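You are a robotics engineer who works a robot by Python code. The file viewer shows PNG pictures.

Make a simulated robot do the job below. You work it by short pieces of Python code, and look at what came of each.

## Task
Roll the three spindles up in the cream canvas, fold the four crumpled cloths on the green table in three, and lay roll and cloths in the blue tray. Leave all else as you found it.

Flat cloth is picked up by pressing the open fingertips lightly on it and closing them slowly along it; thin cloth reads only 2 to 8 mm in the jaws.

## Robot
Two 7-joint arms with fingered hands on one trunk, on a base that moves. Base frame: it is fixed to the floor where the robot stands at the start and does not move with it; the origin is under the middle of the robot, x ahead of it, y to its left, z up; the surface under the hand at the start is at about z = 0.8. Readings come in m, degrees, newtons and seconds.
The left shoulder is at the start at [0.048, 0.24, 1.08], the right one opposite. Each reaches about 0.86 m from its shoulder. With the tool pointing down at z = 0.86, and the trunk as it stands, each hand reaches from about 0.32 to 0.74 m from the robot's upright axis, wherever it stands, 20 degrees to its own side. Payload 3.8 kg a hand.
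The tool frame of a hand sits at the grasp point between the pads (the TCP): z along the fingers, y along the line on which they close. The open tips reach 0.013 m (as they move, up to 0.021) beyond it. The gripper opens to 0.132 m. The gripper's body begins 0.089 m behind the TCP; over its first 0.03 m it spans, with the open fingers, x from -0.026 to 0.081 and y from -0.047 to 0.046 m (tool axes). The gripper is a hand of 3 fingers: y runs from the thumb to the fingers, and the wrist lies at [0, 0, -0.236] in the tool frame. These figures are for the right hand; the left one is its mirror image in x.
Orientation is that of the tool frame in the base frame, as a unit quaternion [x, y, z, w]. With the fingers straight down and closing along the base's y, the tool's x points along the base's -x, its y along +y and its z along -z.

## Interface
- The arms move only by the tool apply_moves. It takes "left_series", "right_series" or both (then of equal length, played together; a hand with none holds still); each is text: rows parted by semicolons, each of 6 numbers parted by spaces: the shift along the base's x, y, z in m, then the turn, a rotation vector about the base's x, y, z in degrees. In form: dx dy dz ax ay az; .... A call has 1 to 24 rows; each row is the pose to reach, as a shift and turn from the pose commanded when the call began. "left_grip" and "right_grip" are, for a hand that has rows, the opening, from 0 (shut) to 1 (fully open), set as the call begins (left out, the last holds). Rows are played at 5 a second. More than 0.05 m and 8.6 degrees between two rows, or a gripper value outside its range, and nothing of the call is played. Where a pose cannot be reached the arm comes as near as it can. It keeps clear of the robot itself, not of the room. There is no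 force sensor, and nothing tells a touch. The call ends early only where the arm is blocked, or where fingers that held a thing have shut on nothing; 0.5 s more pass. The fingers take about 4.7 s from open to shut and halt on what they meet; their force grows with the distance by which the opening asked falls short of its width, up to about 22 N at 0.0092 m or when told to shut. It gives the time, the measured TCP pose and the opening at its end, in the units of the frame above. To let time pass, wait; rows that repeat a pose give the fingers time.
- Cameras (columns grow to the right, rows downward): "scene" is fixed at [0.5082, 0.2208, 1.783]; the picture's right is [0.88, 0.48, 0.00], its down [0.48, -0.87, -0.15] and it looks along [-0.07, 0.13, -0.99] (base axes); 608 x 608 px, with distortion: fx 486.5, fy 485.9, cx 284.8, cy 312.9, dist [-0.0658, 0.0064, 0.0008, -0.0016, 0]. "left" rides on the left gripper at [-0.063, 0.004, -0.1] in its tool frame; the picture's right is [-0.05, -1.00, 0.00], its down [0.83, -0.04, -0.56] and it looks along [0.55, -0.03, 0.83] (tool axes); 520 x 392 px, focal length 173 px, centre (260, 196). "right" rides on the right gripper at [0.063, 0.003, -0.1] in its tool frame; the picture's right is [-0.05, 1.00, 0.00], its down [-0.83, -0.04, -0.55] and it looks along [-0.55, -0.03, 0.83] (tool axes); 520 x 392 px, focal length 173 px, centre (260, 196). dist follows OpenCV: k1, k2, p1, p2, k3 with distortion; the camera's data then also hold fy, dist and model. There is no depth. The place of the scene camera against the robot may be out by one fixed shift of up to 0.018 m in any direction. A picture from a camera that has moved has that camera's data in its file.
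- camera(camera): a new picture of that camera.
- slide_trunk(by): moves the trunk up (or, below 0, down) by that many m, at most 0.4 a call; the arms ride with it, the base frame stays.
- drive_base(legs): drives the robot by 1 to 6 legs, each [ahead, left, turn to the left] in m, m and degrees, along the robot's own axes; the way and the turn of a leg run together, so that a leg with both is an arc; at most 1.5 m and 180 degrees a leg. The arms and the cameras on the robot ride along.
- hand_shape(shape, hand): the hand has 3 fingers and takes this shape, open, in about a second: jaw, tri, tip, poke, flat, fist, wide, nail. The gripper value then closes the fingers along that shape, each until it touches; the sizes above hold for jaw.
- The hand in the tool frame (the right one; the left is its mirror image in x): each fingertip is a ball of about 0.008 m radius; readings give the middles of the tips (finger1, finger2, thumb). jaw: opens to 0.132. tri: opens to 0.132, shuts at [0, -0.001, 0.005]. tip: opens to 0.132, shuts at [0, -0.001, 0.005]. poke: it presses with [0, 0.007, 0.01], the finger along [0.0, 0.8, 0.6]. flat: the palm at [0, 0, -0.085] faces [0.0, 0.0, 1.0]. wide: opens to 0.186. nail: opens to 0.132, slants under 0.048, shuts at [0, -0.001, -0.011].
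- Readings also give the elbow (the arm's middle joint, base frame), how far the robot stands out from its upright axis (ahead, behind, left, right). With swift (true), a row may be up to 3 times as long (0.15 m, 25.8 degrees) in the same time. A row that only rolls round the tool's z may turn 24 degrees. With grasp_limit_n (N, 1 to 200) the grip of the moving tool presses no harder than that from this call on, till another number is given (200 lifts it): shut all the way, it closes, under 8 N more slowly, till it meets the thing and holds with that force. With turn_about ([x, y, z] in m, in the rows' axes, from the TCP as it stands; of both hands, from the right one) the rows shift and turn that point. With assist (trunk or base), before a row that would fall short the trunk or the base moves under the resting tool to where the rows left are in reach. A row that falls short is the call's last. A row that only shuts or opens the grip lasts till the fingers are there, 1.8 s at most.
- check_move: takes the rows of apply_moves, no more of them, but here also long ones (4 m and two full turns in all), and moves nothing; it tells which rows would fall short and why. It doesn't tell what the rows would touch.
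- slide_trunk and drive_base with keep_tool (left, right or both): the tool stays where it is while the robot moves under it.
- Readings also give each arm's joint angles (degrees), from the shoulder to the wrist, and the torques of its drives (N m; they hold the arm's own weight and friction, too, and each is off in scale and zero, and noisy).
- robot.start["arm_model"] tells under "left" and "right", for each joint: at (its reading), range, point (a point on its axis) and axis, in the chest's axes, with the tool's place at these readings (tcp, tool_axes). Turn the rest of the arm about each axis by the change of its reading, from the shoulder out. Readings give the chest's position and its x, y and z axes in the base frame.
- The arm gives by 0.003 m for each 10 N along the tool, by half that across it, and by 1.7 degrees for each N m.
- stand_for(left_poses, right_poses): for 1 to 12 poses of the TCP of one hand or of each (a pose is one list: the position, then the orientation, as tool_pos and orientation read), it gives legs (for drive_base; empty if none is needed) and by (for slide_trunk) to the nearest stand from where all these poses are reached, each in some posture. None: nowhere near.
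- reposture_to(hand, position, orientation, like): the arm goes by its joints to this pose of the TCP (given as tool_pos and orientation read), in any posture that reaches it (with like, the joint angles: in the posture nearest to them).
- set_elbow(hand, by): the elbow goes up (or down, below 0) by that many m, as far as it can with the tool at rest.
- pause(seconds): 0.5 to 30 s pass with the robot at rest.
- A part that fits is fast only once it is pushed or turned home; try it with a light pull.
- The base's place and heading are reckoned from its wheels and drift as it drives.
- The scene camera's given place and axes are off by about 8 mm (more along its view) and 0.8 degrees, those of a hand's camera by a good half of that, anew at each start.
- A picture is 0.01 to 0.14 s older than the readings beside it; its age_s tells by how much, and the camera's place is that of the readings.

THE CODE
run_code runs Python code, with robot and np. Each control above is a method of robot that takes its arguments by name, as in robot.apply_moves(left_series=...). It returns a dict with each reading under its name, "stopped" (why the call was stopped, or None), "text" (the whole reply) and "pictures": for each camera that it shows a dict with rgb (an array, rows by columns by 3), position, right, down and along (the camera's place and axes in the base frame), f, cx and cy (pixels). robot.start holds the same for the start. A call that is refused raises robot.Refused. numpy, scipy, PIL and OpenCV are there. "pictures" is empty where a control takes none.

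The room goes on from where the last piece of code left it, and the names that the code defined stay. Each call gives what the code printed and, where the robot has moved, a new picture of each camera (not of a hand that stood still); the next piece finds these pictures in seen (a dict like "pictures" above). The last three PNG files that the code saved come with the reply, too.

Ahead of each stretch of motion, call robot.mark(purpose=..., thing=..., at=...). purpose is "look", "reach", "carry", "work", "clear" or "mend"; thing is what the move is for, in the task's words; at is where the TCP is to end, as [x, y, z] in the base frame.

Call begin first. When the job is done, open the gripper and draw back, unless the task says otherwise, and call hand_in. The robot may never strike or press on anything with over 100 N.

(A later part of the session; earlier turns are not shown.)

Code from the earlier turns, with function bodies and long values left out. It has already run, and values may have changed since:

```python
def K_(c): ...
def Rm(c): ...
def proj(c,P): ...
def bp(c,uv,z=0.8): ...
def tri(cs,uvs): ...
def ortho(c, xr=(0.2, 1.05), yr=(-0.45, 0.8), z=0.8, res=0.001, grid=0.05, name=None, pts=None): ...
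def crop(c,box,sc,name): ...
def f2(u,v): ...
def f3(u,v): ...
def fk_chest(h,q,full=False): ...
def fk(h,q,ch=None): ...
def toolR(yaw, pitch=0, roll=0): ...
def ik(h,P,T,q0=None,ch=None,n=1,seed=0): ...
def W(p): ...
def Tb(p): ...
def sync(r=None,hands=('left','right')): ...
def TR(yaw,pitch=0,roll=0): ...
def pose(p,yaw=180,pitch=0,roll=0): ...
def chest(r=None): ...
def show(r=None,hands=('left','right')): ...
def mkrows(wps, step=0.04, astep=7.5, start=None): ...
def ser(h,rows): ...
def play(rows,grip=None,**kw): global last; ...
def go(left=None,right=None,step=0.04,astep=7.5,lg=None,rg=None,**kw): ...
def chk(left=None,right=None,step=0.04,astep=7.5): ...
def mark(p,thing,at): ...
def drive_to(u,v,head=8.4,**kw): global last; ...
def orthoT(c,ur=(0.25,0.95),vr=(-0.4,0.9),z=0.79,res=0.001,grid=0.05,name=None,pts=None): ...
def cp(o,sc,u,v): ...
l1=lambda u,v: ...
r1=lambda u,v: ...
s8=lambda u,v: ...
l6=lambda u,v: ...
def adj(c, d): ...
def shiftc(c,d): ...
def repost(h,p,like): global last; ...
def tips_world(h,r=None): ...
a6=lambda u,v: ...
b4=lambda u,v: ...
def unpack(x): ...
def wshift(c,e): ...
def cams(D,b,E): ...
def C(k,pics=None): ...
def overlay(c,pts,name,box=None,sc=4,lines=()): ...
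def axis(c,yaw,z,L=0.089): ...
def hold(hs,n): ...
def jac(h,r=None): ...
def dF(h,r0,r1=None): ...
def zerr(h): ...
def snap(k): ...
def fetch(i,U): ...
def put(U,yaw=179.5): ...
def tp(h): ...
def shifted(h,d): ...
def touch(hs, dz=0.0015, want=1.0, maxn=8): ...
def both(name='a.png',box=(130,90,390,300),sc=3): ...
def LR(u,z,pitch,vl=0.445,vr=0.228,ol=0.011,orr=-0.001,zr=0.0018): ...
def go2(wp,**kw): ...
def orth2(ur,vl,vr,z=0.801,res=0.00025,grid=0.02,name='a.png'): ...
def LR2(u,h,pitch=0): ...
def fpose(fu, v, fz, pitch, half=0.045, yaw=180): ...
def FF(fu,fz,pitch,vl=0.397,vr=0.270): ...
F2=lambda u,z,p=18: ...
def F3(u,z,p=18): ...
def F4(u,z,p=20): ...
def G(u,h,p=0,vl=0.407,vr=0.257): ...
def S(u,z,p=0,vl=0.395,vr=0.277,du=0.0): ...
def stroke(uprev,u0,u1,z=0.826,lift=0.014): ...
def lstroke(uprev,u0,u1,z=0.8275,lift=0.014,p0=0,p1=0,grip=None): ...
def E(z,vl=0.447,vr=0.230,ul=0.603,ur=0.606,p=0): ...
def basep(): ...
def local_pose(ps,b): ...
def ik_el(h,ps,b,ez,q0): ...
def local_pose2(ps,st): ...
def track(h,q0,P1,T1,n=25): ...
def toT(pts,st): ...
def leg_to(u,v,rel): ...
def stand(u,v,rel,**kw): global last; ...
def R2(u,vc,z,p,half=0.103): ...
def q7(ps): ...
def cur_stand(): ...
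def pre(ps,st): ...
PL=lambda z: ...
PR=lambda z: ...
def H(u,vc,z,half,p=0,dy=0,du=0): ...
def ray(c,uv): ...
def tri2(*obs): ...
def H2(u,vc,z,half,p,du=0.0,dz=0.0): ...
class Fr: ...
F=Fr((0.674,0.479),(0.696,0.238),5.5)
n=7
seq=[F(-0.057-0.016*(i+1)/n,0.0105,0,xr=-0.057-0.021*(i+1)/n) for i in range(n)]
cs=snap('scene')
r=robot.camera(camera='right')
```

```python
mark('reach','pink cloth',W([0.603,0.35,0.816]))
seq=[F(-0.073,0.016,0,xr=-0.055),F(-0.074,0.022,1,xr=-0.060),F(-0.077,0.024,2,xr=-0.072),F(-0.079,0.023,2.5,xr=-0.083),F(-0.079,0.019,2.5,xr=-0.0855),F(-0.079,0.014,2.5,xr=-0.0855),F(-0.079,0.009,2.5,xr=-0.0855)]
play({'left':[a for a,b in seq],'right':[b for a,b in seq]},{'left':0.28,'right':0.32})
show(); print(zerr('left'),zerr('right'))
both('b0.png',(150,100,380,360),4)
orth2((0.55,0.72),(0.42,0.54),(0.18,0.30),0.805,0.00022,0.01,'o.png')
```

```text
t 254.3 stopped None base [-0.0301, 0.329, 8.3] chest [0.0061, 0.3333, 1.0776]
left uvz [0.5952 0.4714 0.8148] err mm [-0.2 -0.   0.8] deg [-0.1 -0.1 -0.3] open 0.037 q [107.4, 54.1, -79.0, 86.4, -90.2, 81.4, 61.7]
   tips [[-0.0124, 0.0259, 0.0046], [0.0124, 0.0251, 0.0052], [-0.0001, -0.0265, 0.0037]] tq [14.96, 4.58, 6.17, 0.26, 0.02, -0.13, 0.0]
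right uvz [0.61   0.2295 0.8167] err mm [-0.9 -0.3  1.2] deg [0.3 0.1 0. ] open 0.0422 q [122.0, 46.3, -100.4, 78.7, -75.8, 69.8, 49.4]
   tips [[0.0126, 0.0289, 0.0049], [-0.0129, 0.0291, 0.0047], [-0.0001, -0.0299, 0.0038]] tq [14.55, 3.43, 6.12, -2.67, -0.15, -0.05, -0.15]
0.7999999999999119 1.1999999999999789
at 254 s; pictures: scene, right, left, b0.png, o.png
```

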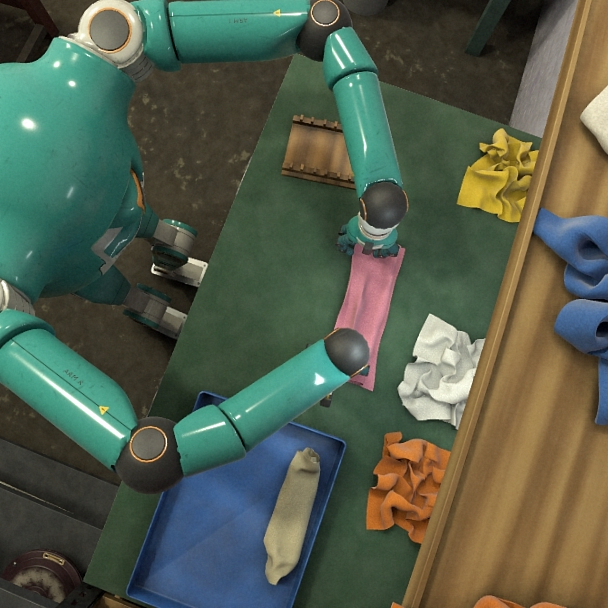

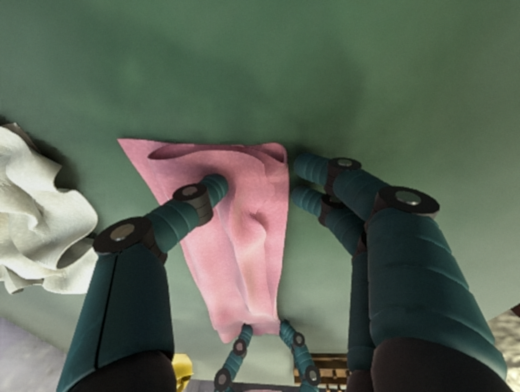

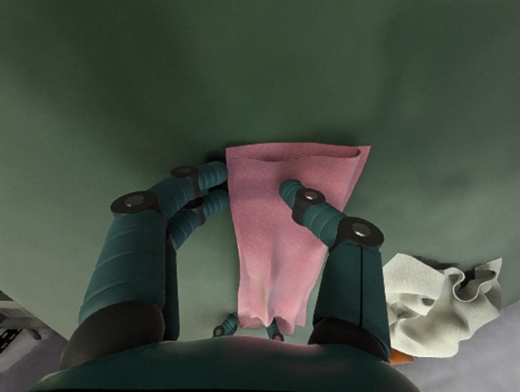

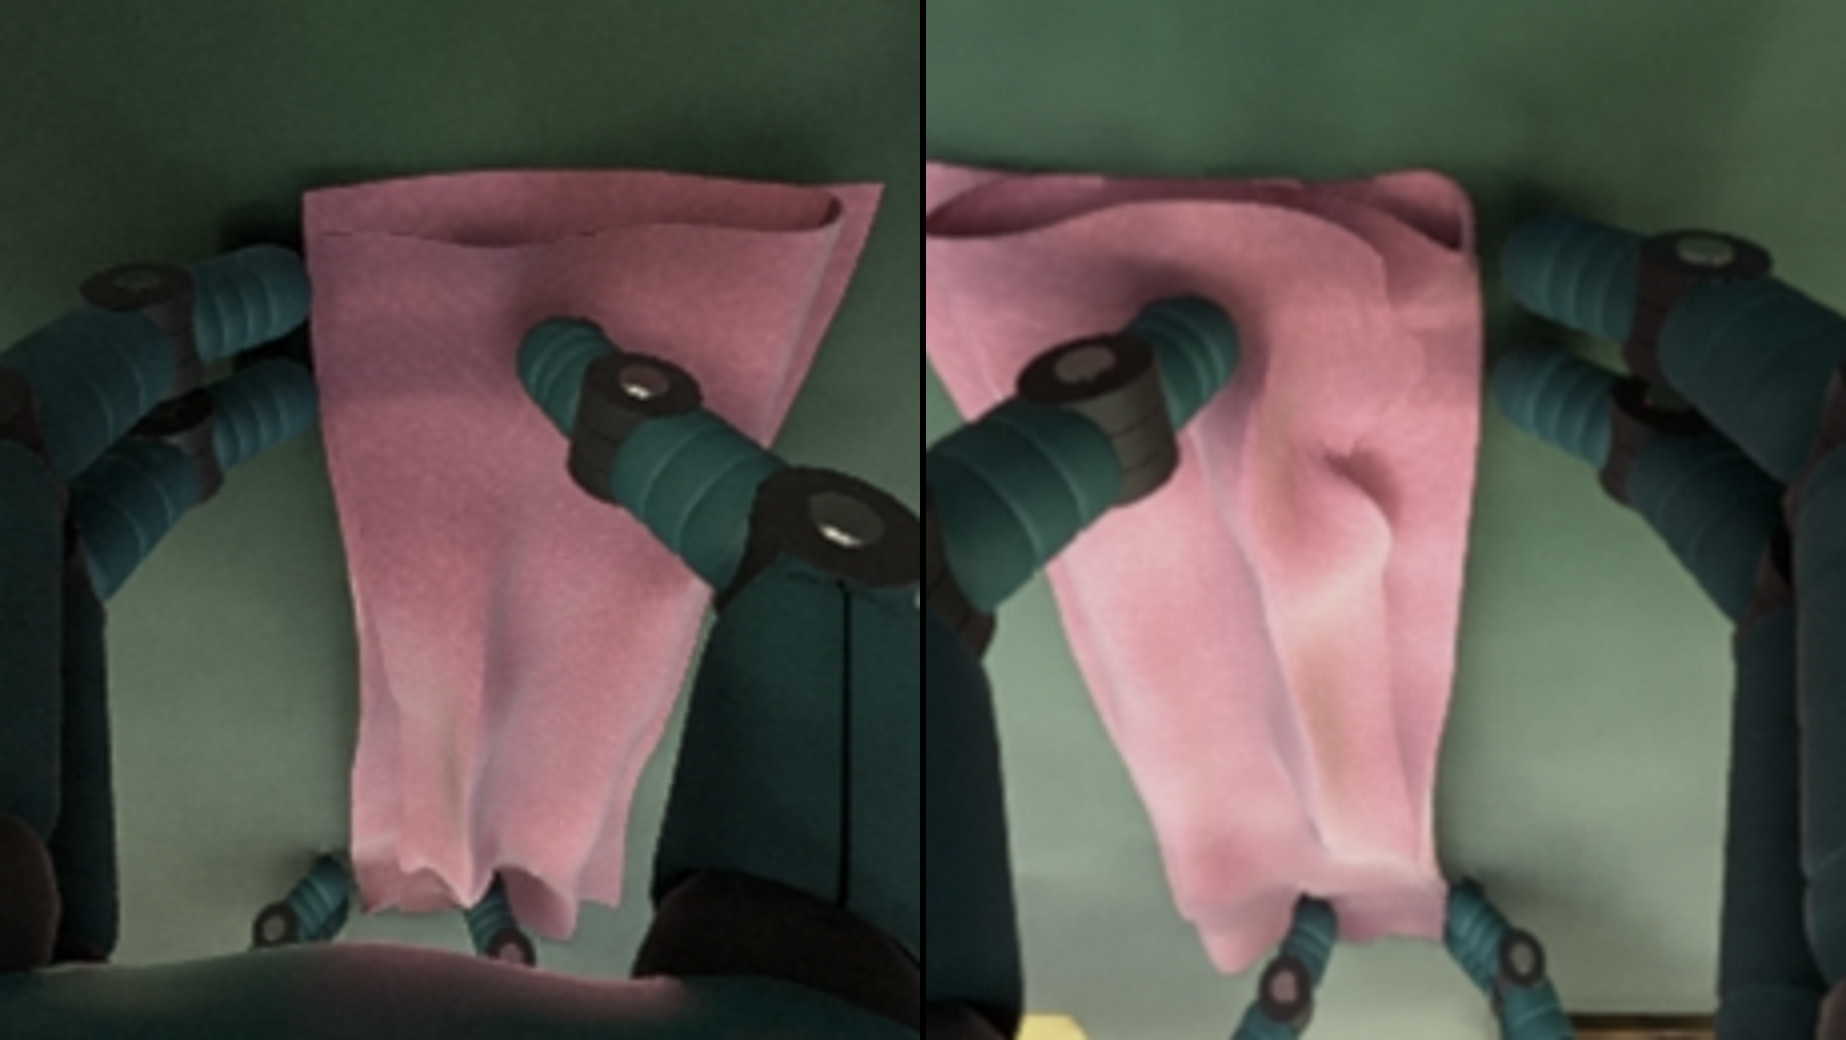

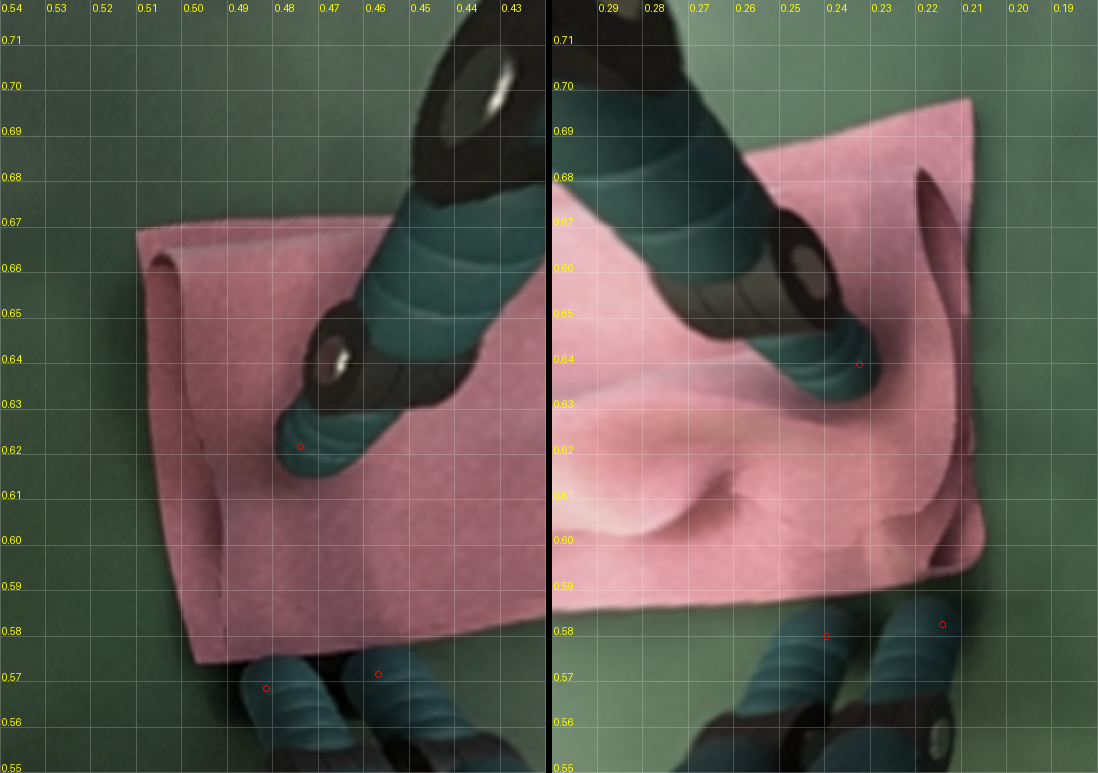

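```python
mark('work','pink cloth',W([0.62,0.35,0.815]))
n=8
seq=[F(-0.079+0.015*(i+1)/n,0.0085,2.5,xr=-0.0855+0.017*(i+1)/n) for i in range(n)]
seq+=[seq[-1]]*2
play({'left':[a for a,b in seq],'right':[b for a,b in seq]},{'left':0,'right':0})
show(); print(zerr('left'),zerr('right'))
both('b0.png',(150,100,380,360),4)
```

```text
t 256.7 stopped None base [-0.0302, 0.329, 8.3] chest [0.0058, 0.3332, 1.0775]
left uvz [0.6092 0.4728 0.8156] err mm [-1.1 -0.1  2.1] deg [-0.1 -0.1 -0.2] open 0.0 q [107.7, 52.6, -78.9, 82.1, -89.9, 81.6, 58.9]
   tips [[-0.0116, 0.0076, 0.0062], [0.012, 0.0079, 0.0064], [0.0005, -0.004, 0.0052]] tq [14.66, 4.29, 5.36, -0.41, -0.28, -0.08, 0.02]
right uvz [0.6262 0.2319 0.8179] err mm [-1.6  0.5  2.9] deg [0.3 0.1 0.2] open 0.0 q [121.4, 44.0, -99.7, 73.0, -75.0, 70.9, 46.0]
   tips [[0.0117, 0.0115, 0.005], [-0.0125, 0.0079, 0.0056], [0.0002, -0.009, 0.0053]] tq [13.8, 4.82, 4.8, -2.89, -0.44, -0.09, -0.13]
2.0999999999999908 2.9000000000000137
at 257 s; pictures: scene, right, left, b0.png
```

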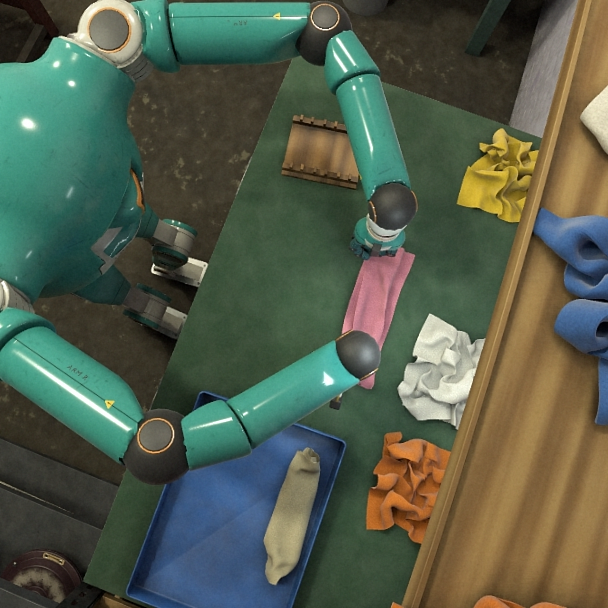

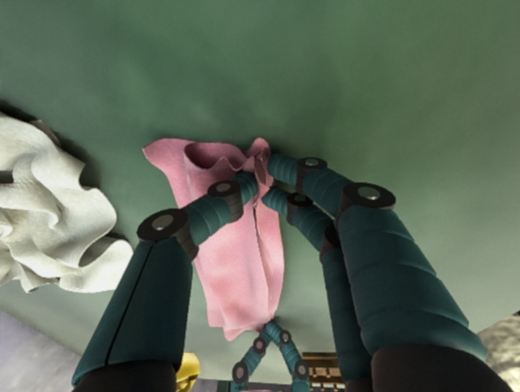

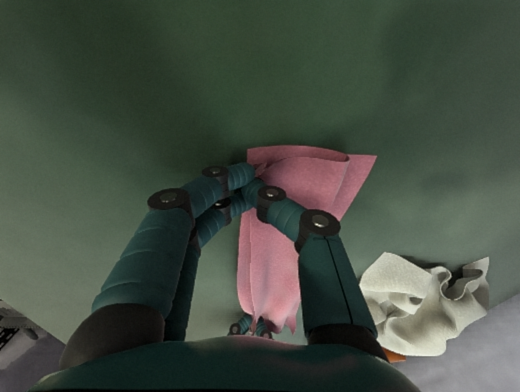

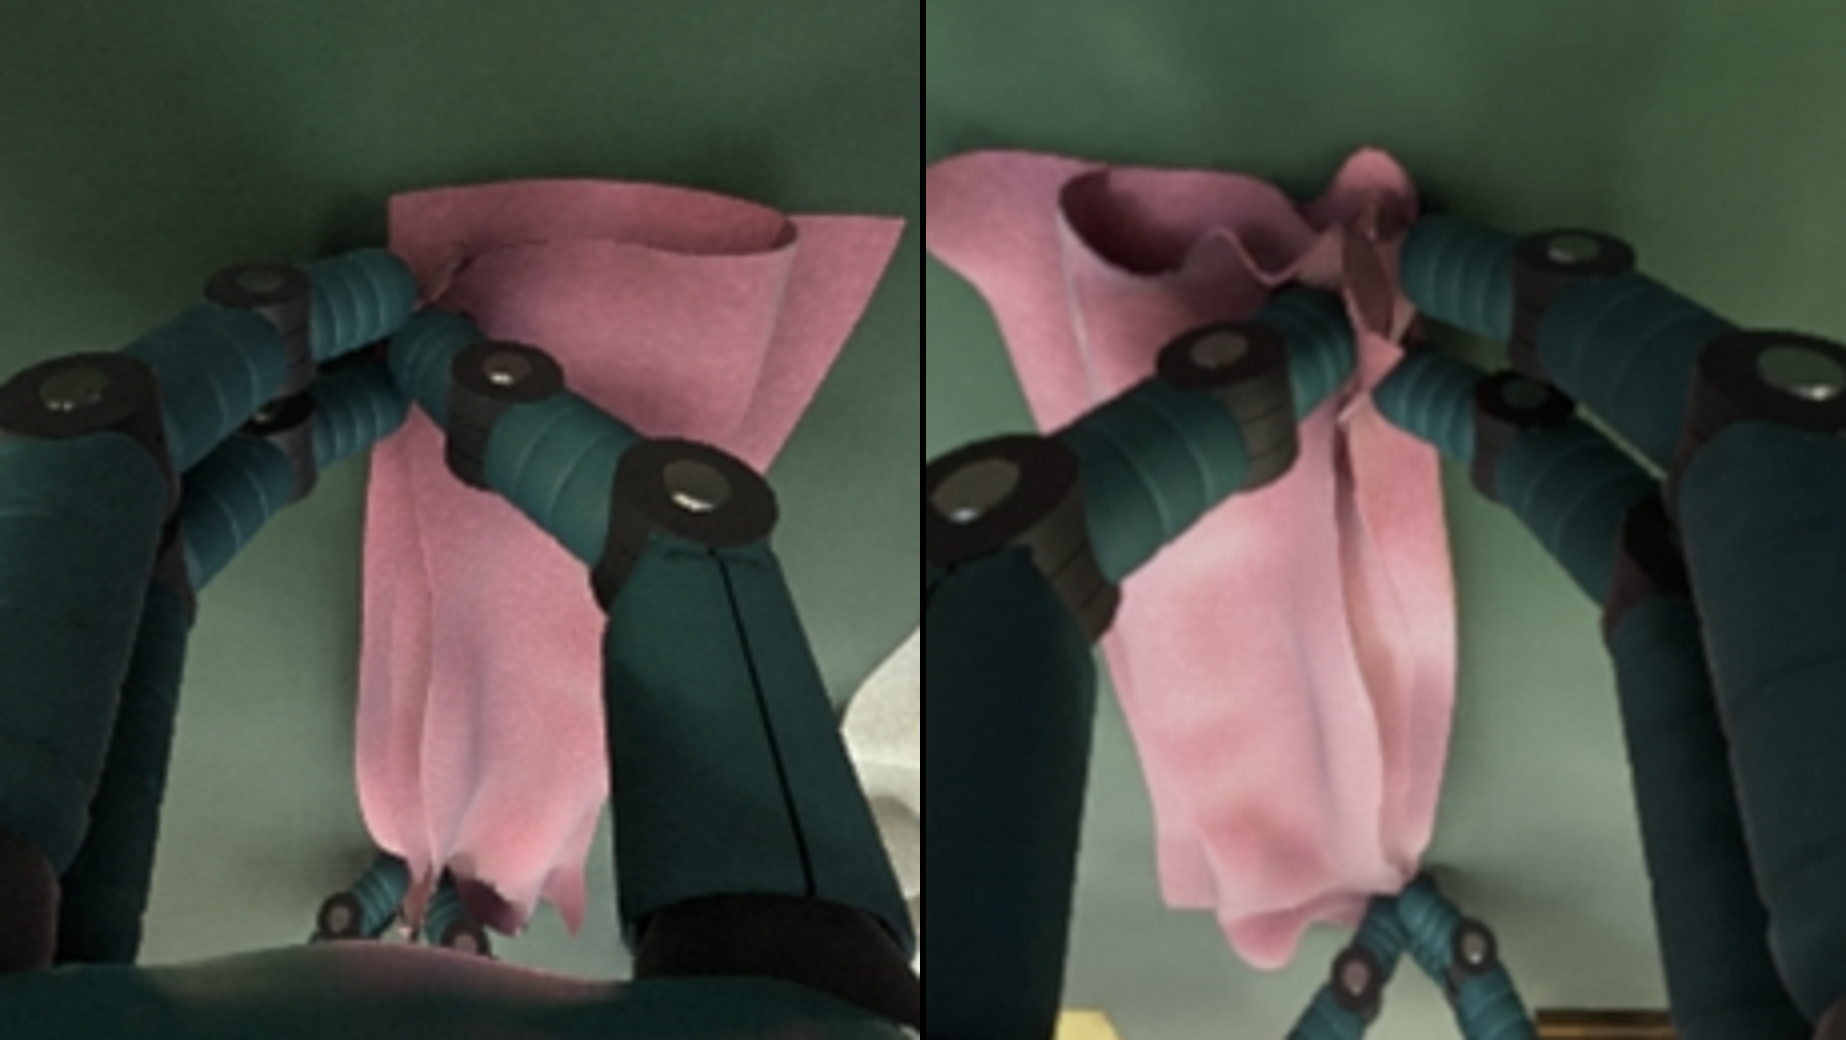

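```python
mark('carry','pink cloth',W([0.63,0.35,0.85]))
go2([F(-0.060,0.02,2.5,xr=-0.065),F(-0.050,0.042,4,xr=-0.056)],step=0.01)
show()
both('b0.png',(150,100,380,360),4)
cs=snap('scene')
orthoT(cs,(0.54,0.74),(0.14,0.56),0.81,0.0004,0.02,'s.png')
```

```text
t 258.3 stopped None base [-0.0301, 0.329, 8.3] chest [0.0067, 0.3332, 1.0775]
left uvz [0.624  0.4746 0.8473] err mm [-0.2  0.4  0.3] deg [-0.3  0.1 -0.2] open 0.0 q [110.4, 52.8, -77.6, 80.0, -89.0, 83.9, 57.0]
   tips [[-0.0118, 0.007, 0.0057], [0.0121, 0.0021, 0.0044], [0.0, 0.0012, 0.0031]] tq [16.39, 4.64, 6.26, 0.16, -0.1, -0.09, 0.06]
right uvz [0.6394 0.2327 0.8486] err mm [-0.9  0.1  0.1] deg [0.1 0.2 0.2] open 0.0 q [123.7, 44.1, -98.5, 71.0, -74.4, 73.4, 44.6]
   tips [[0.0121, 0.0091, 0.005], [-0.0111, 0.0073, 0.0047], [0.0, -0.0067, 0.0041]] tq [16.43, 5.3, 6.05, -2.59, -0.22, 0.1, -0.07]
at 258 s; pictures: scene, right, left, b0.png, s.png
```

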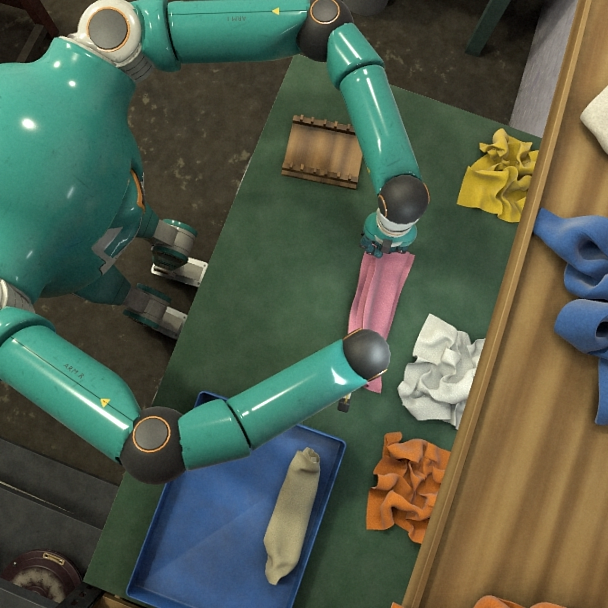

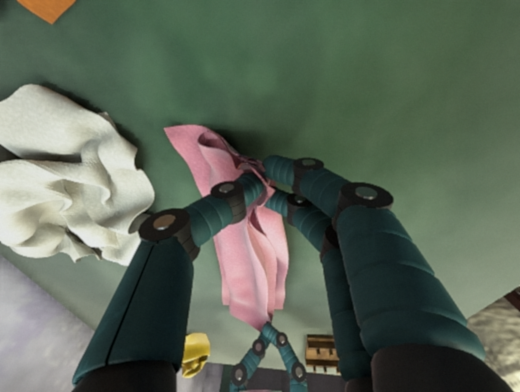

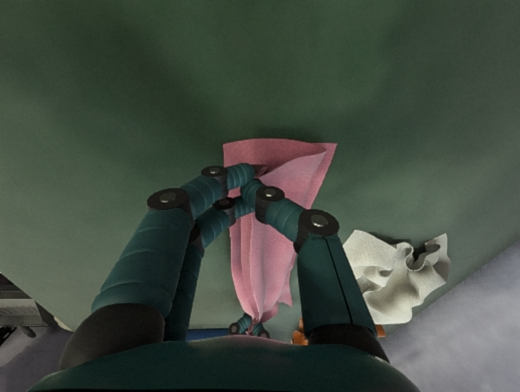

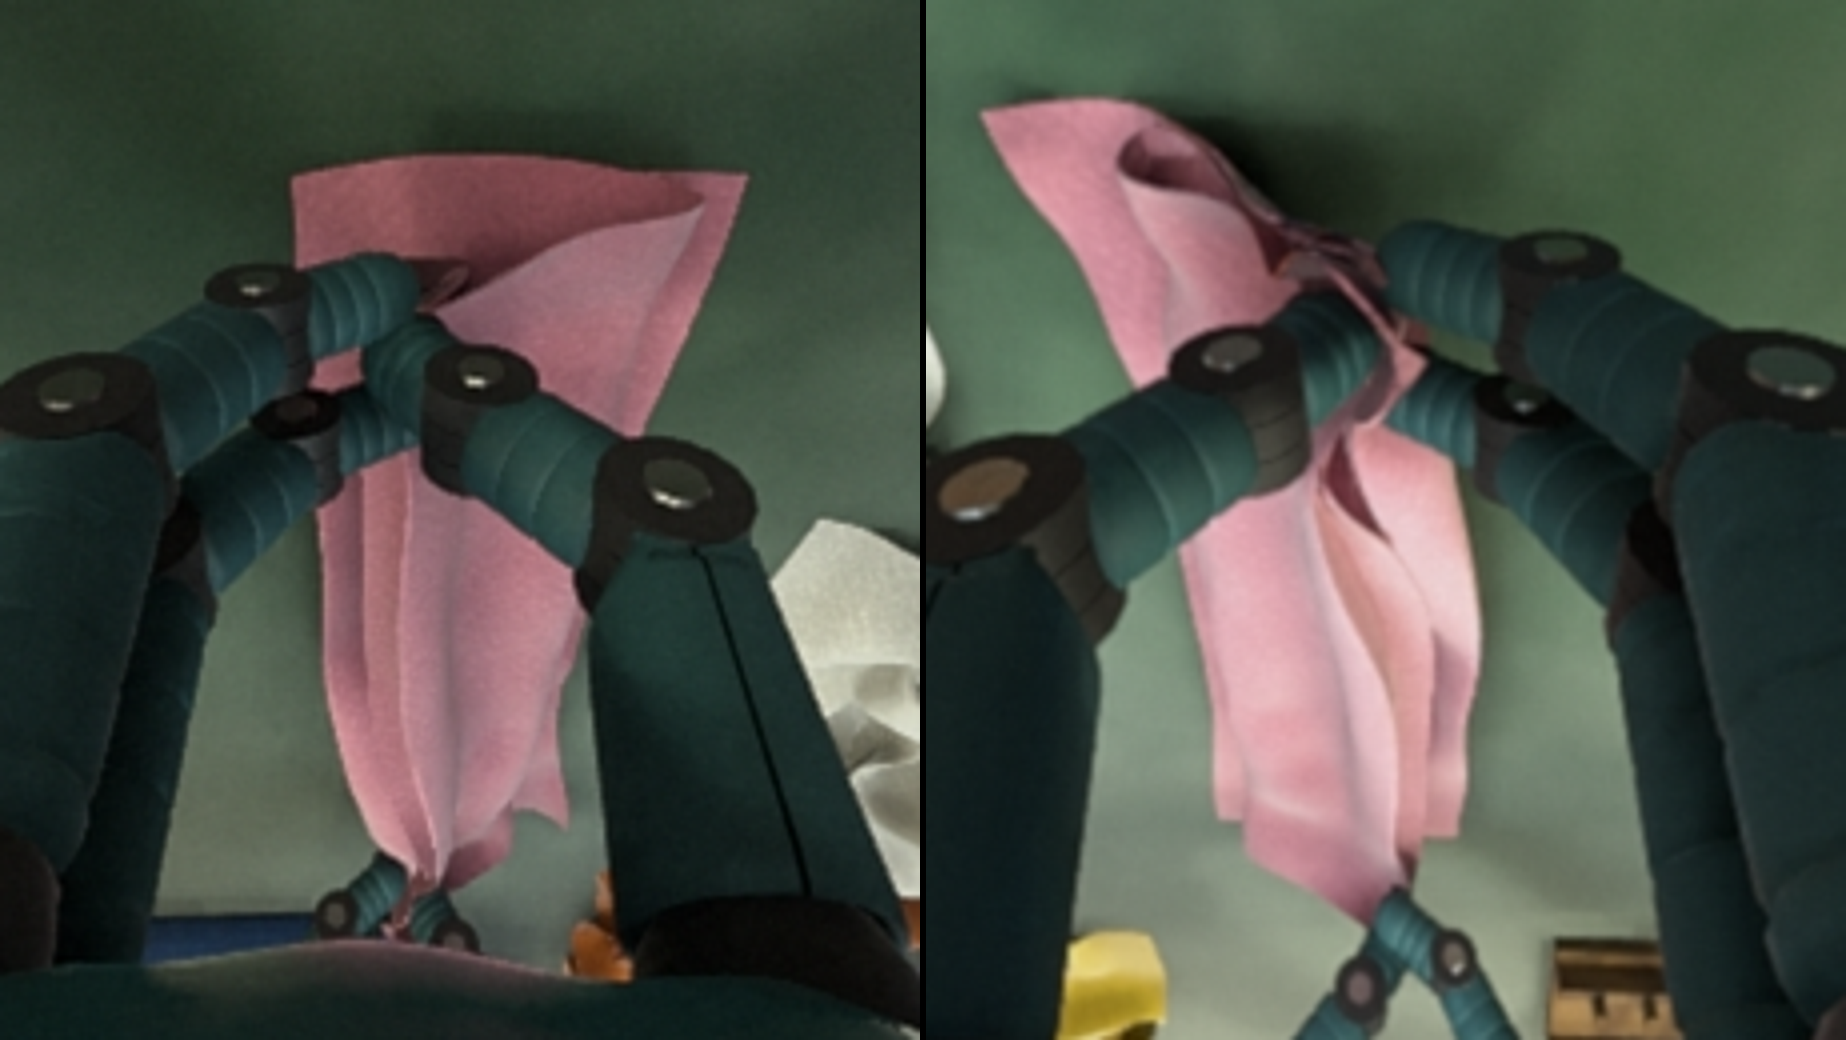

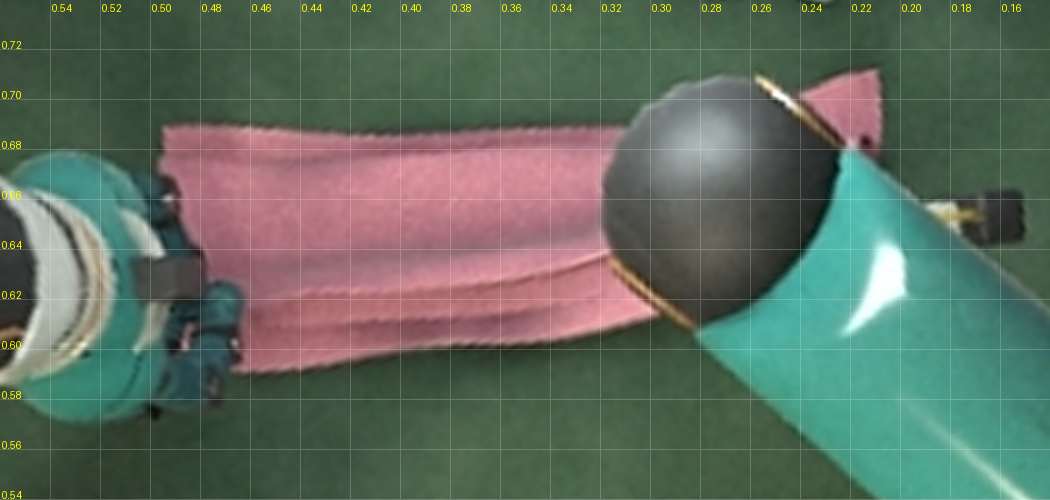

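```python
mark('mend','pink cloth',W([0.618,0.474,0.815]))
go2([F(-0.056,0.024,1,xr=-0.058,hr=0.03),F(-0.057,0.014,0,xr=-0.060,hr=0.02)],step=0.008)
a=F(-0.057,0.0145,0)[0]
play({'left':[a]*7},{'left':0.29})
show()
orth2((0.55,0.72),(0.42,0.54),(0.18,0.30),0.805,0.00022,0.01,'o.png')
both('b0.png',(150,100,380,360),4)
```

```text
t 262.0 stopped None base [-0.0301, 0.329, 8.3] chest [0.0067, 0.3331, 1.0775]
left uvz [0.6172 0.4736 0.8195] err mm [-0.1  0.1  0. ] deg [-0.2  0.  -0.3] open 0.0385 q [108.2, 50.5, -78.2, 76.6, -87.7, 84.2, 55.1]
   tips [[-0.0123, 0.0271, 0.005], [0.0117, 0.0268, 0.0048], [0.0009, -0.0281, 0.0038]] tq [16.99, 4.71, 6.0, -0.07, 0.0, 0.0, 0.04]
right uvz [0.6361 0.2321 0.8269] err mm [-0.2 -0.2  0.4] deg [ 0.1 -0.1  0.1] open 0.0 q [121.2, 41.6, -98.2, 66.3, -72.4, 75.2, 41.5]
   tips [[0.0121, 0.0091, 0.005], [-0.0111, 0.0073, 0.0047], [0.0, -0.0067, 0.0041]] tq [16.17, 4.63, 5.97, -2.78, -0.19, 0.1, -0.08]
at 262 s; pictures: scene, right, left, o.png, b0.png
```

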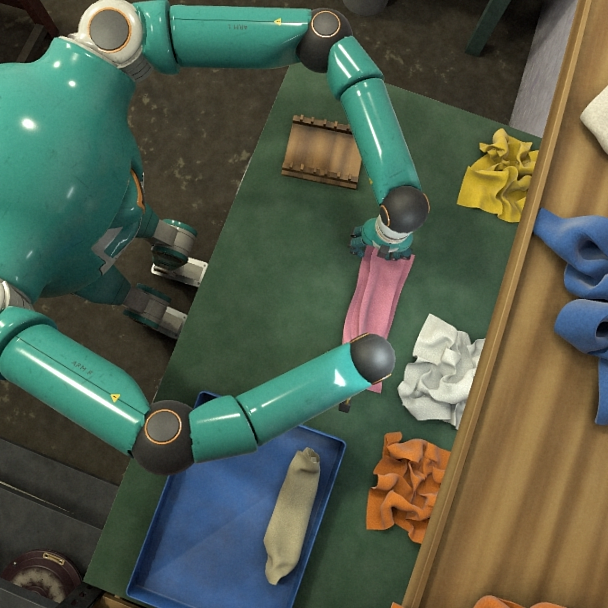

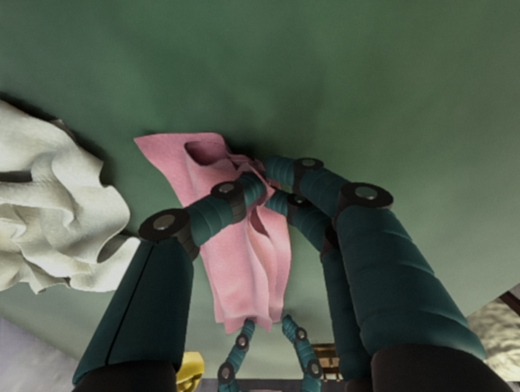

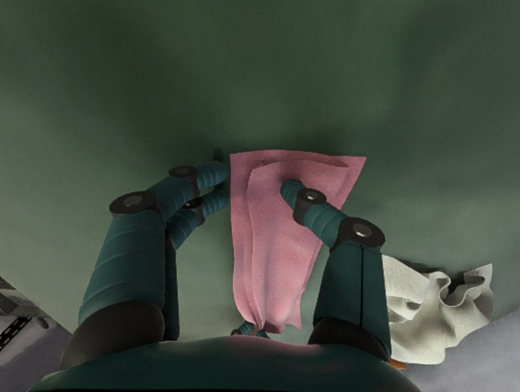

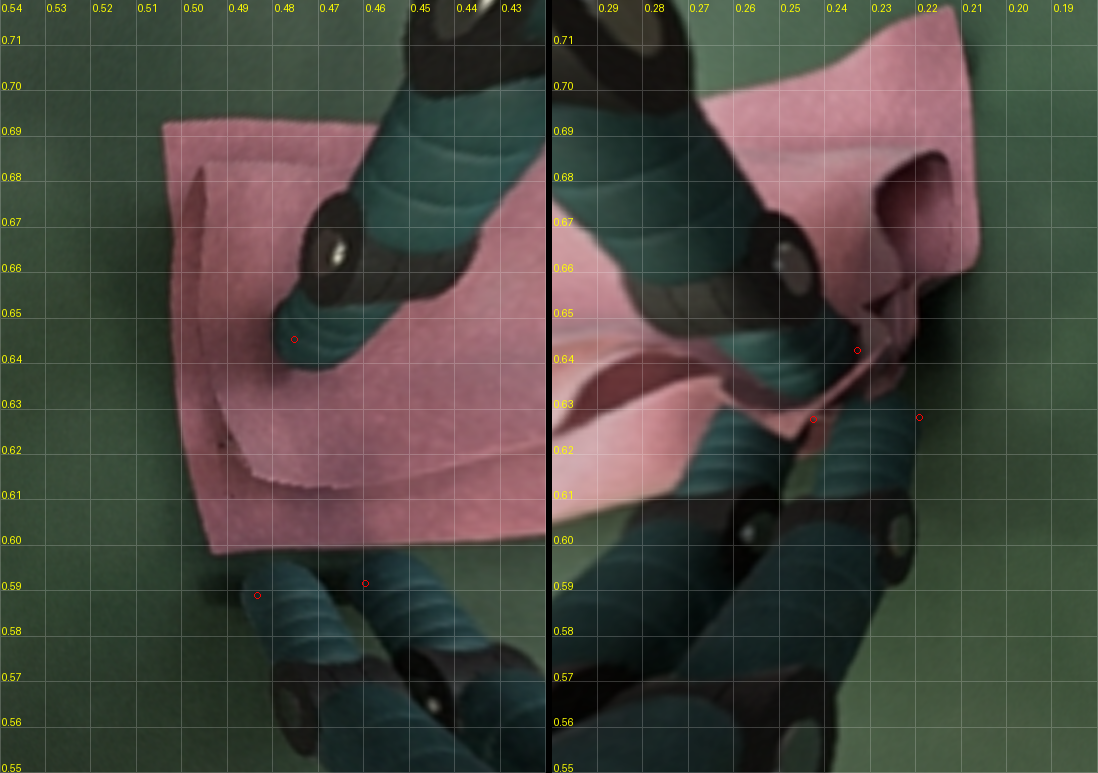

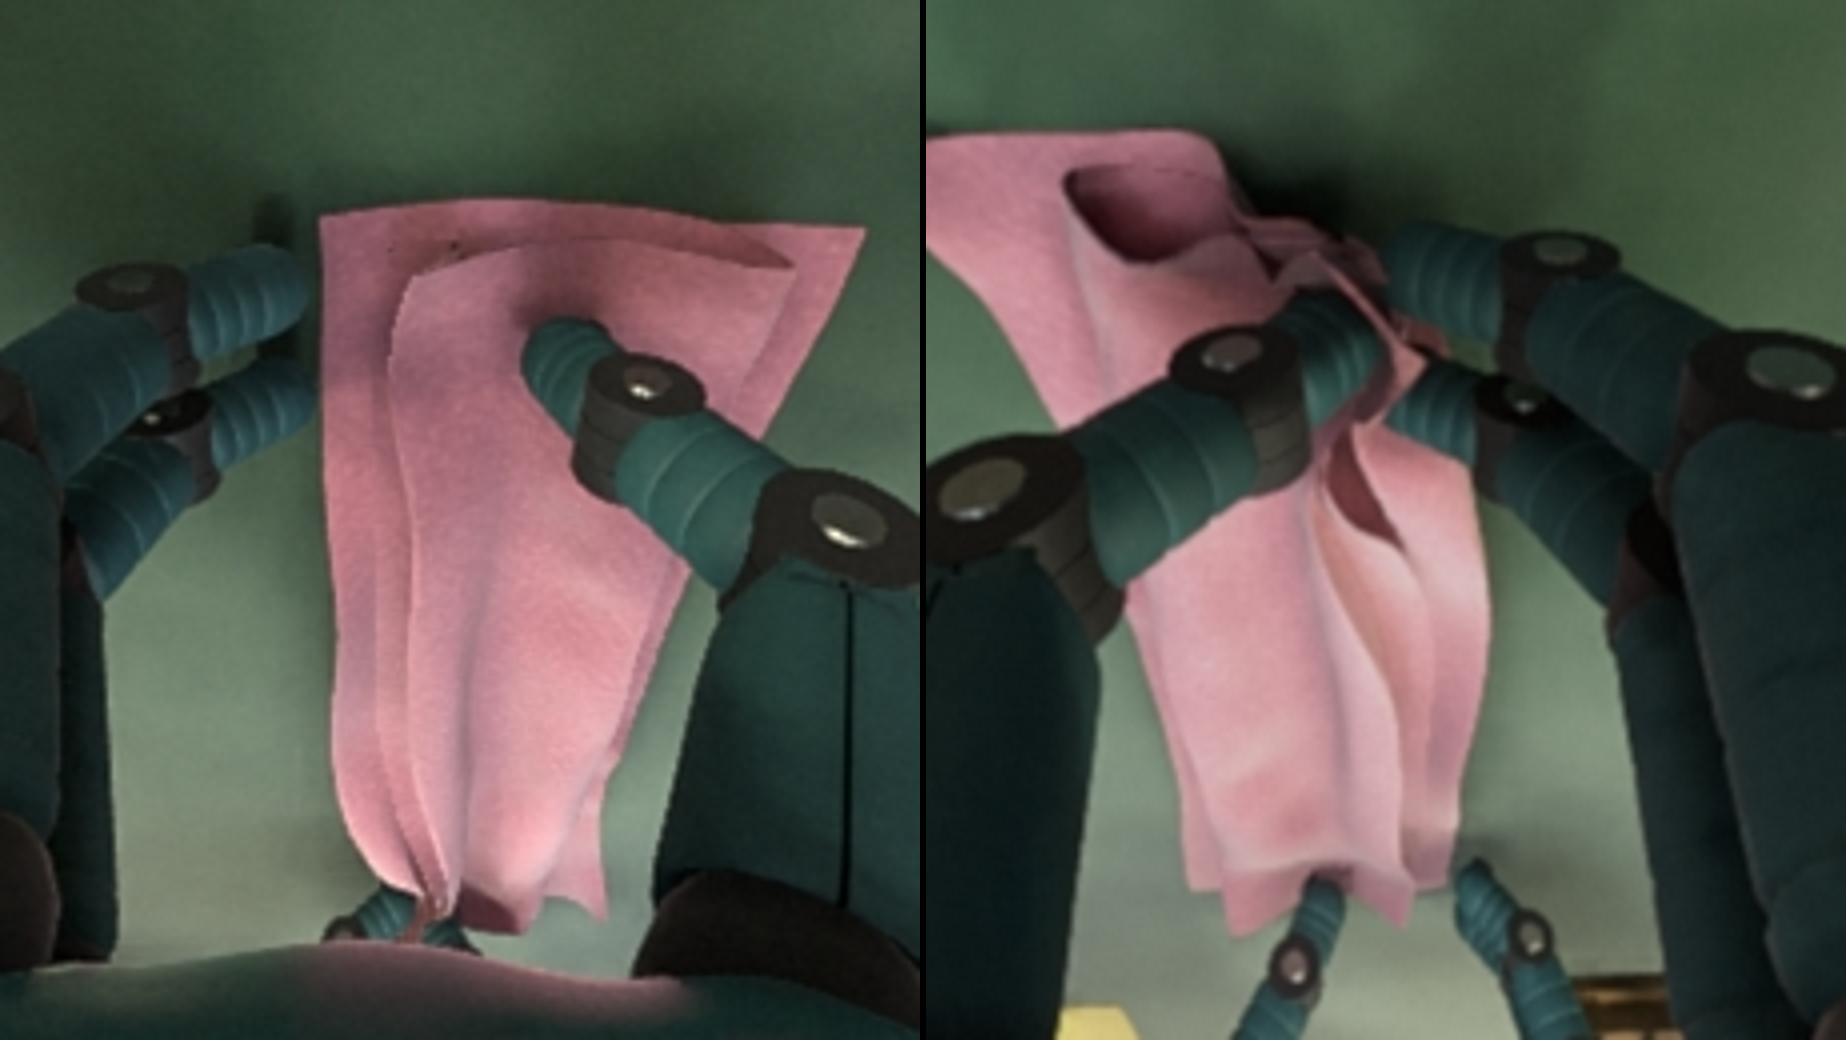

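```python
go(left=[F(-0.057,0.0075,-0.3)[0]],step=0.004)
print(zerr('left'))
n=8
seq=[F(-0.057+0.013*(i+1)/n,0.0075,-0.3)[0] for i in range(n)]; seq+=[seq[-1]]*2
play({'left':seq},{'left':0})
show()
both('b0.png',(150,100,380,360),4)
```

```text
1.9000000000000128
t 265.1 stopped None base [-0.0301, 0.329, 8.3] chest [0.0062, 0.333, 1.0775]
left uvz [0.6291 0.4744 0.8151] err mm [-1.1 -0.4  2.6] deg [ 0.1  0.1 -0.3] open 0.0 q [108.2, 48.3, -78.4, 71.7, -87.7, 84.5, 52.3]
   tips [[-0.0118, 0.005, 0.0051], [0.0115, 0.005, 0.0054], [-0.0001, -0.0115, 0.0032]] tq [15.59, 4.3, 4.88, -0.68, -0.45, -0.32, 0.06]
right uvz [0.6351 0.2322 0.8271] err mm [-1.1 -0.   0.6] deg [ 0.1 -0.1  0.1] open 0.0 q [121.2, 41.6, -98.2, 66.4, -72.4, 75.2, 41.6]
   tips [[0.0121, 0.0091, 0.005], [-0.0111, 0.0073, 0.0047], [0.0, -0.0067, 0.0041]] tq [16.09, 4.62, 5.86, -2.55, -0.17, 0.17, -0.12]
at 265 s; pictures: scene, left, b0.png
```

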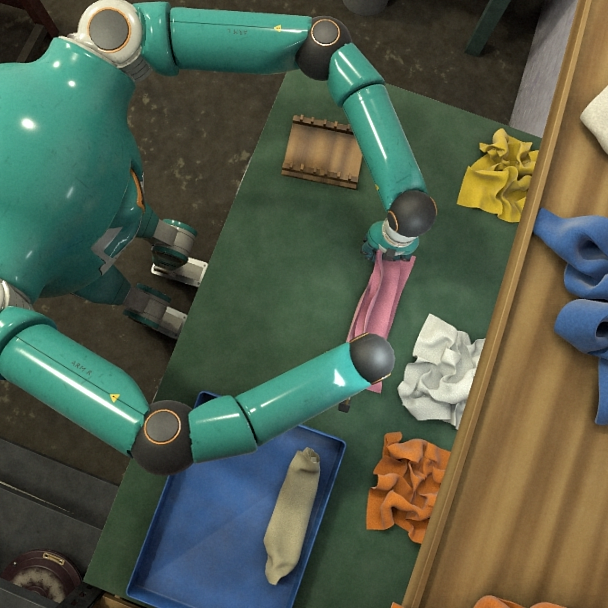

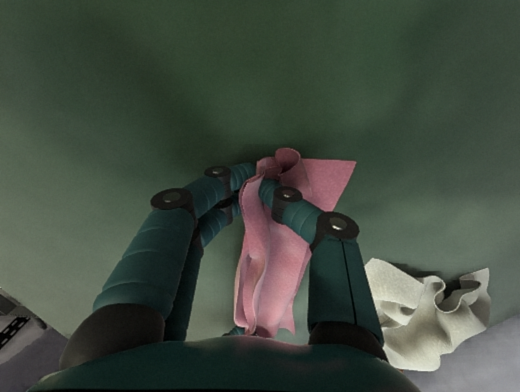

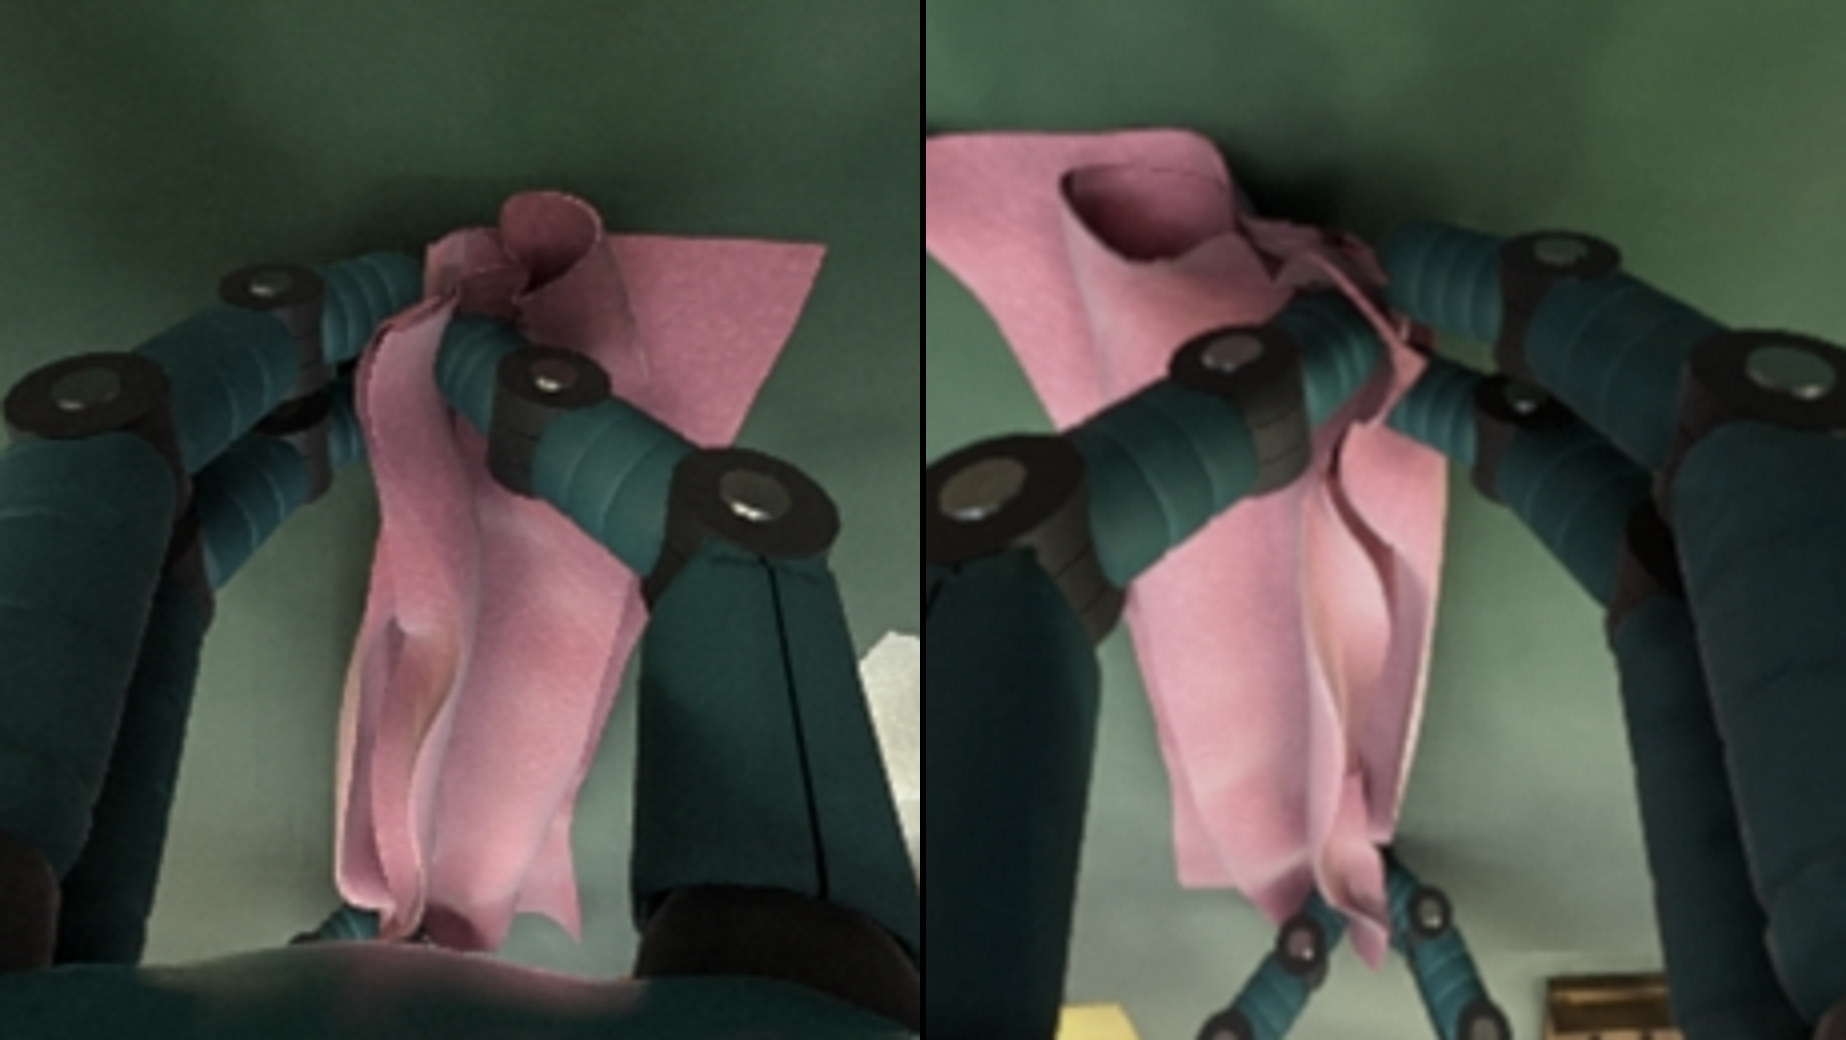

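```python
STT=(0.02,0.27,-20)
def T2(u,z,p=0,vc=-0.068,half=0.121,du=0.0):
    return (pose([u,vc+half,z],180,p),pose([u+du,vc-half,z+0.0015],180,p))
mark('carry','pink cloth',W([0.575,-0.068,0.935]))
go2([F(-0.040,0.04,2,xr=-0.056),F(-0.036,0.085,6,xr=-0.05)],step=0.018)
show()
both('b0.png',(150,100,380,360),4)
```

```text
t 266.7 stopped None base [-0.0302, 0.329, 8.3] chest [0.007, 0.3334, 1.0761]
left uvz [0.6378 0.476  0.8905] err mm [-0.4  0.5  0.5] deg [ 0.1  0.1 -0.3] open 0.0 q [114.1, 53.1, -75.9, 77.8, -88.5, 87.2, 55.5]
   tips [[-0.0118, 0.005, 0.0051], [0.0115, 0.005, 0.0054], [-0.0001, -0.0115, 0.0032]] tq [17.51, 4.11, 6.41, -0.32, -0.04, 0.05, 0.11]
right uvz [0.6451 0.2331 0.8915] err mm [-1.2 -0.1  0. ] deg [ 0.2 -0.   0.1] open 0.0 q [128.4, 45.5, -98.8, 71.5, -73.0, 75.2, 44.7]
   tips [[0.0121, 0.0091, 0.005], [-0.0111, 0.0073, 0.0047], [0.0, -0.0067, 0.0041]] tq [15.49, 4.3, 6.16, -3.46, -0.22, 0.09, -0.12]
at 267 s; pictures: scene, right, left, b0.png
```

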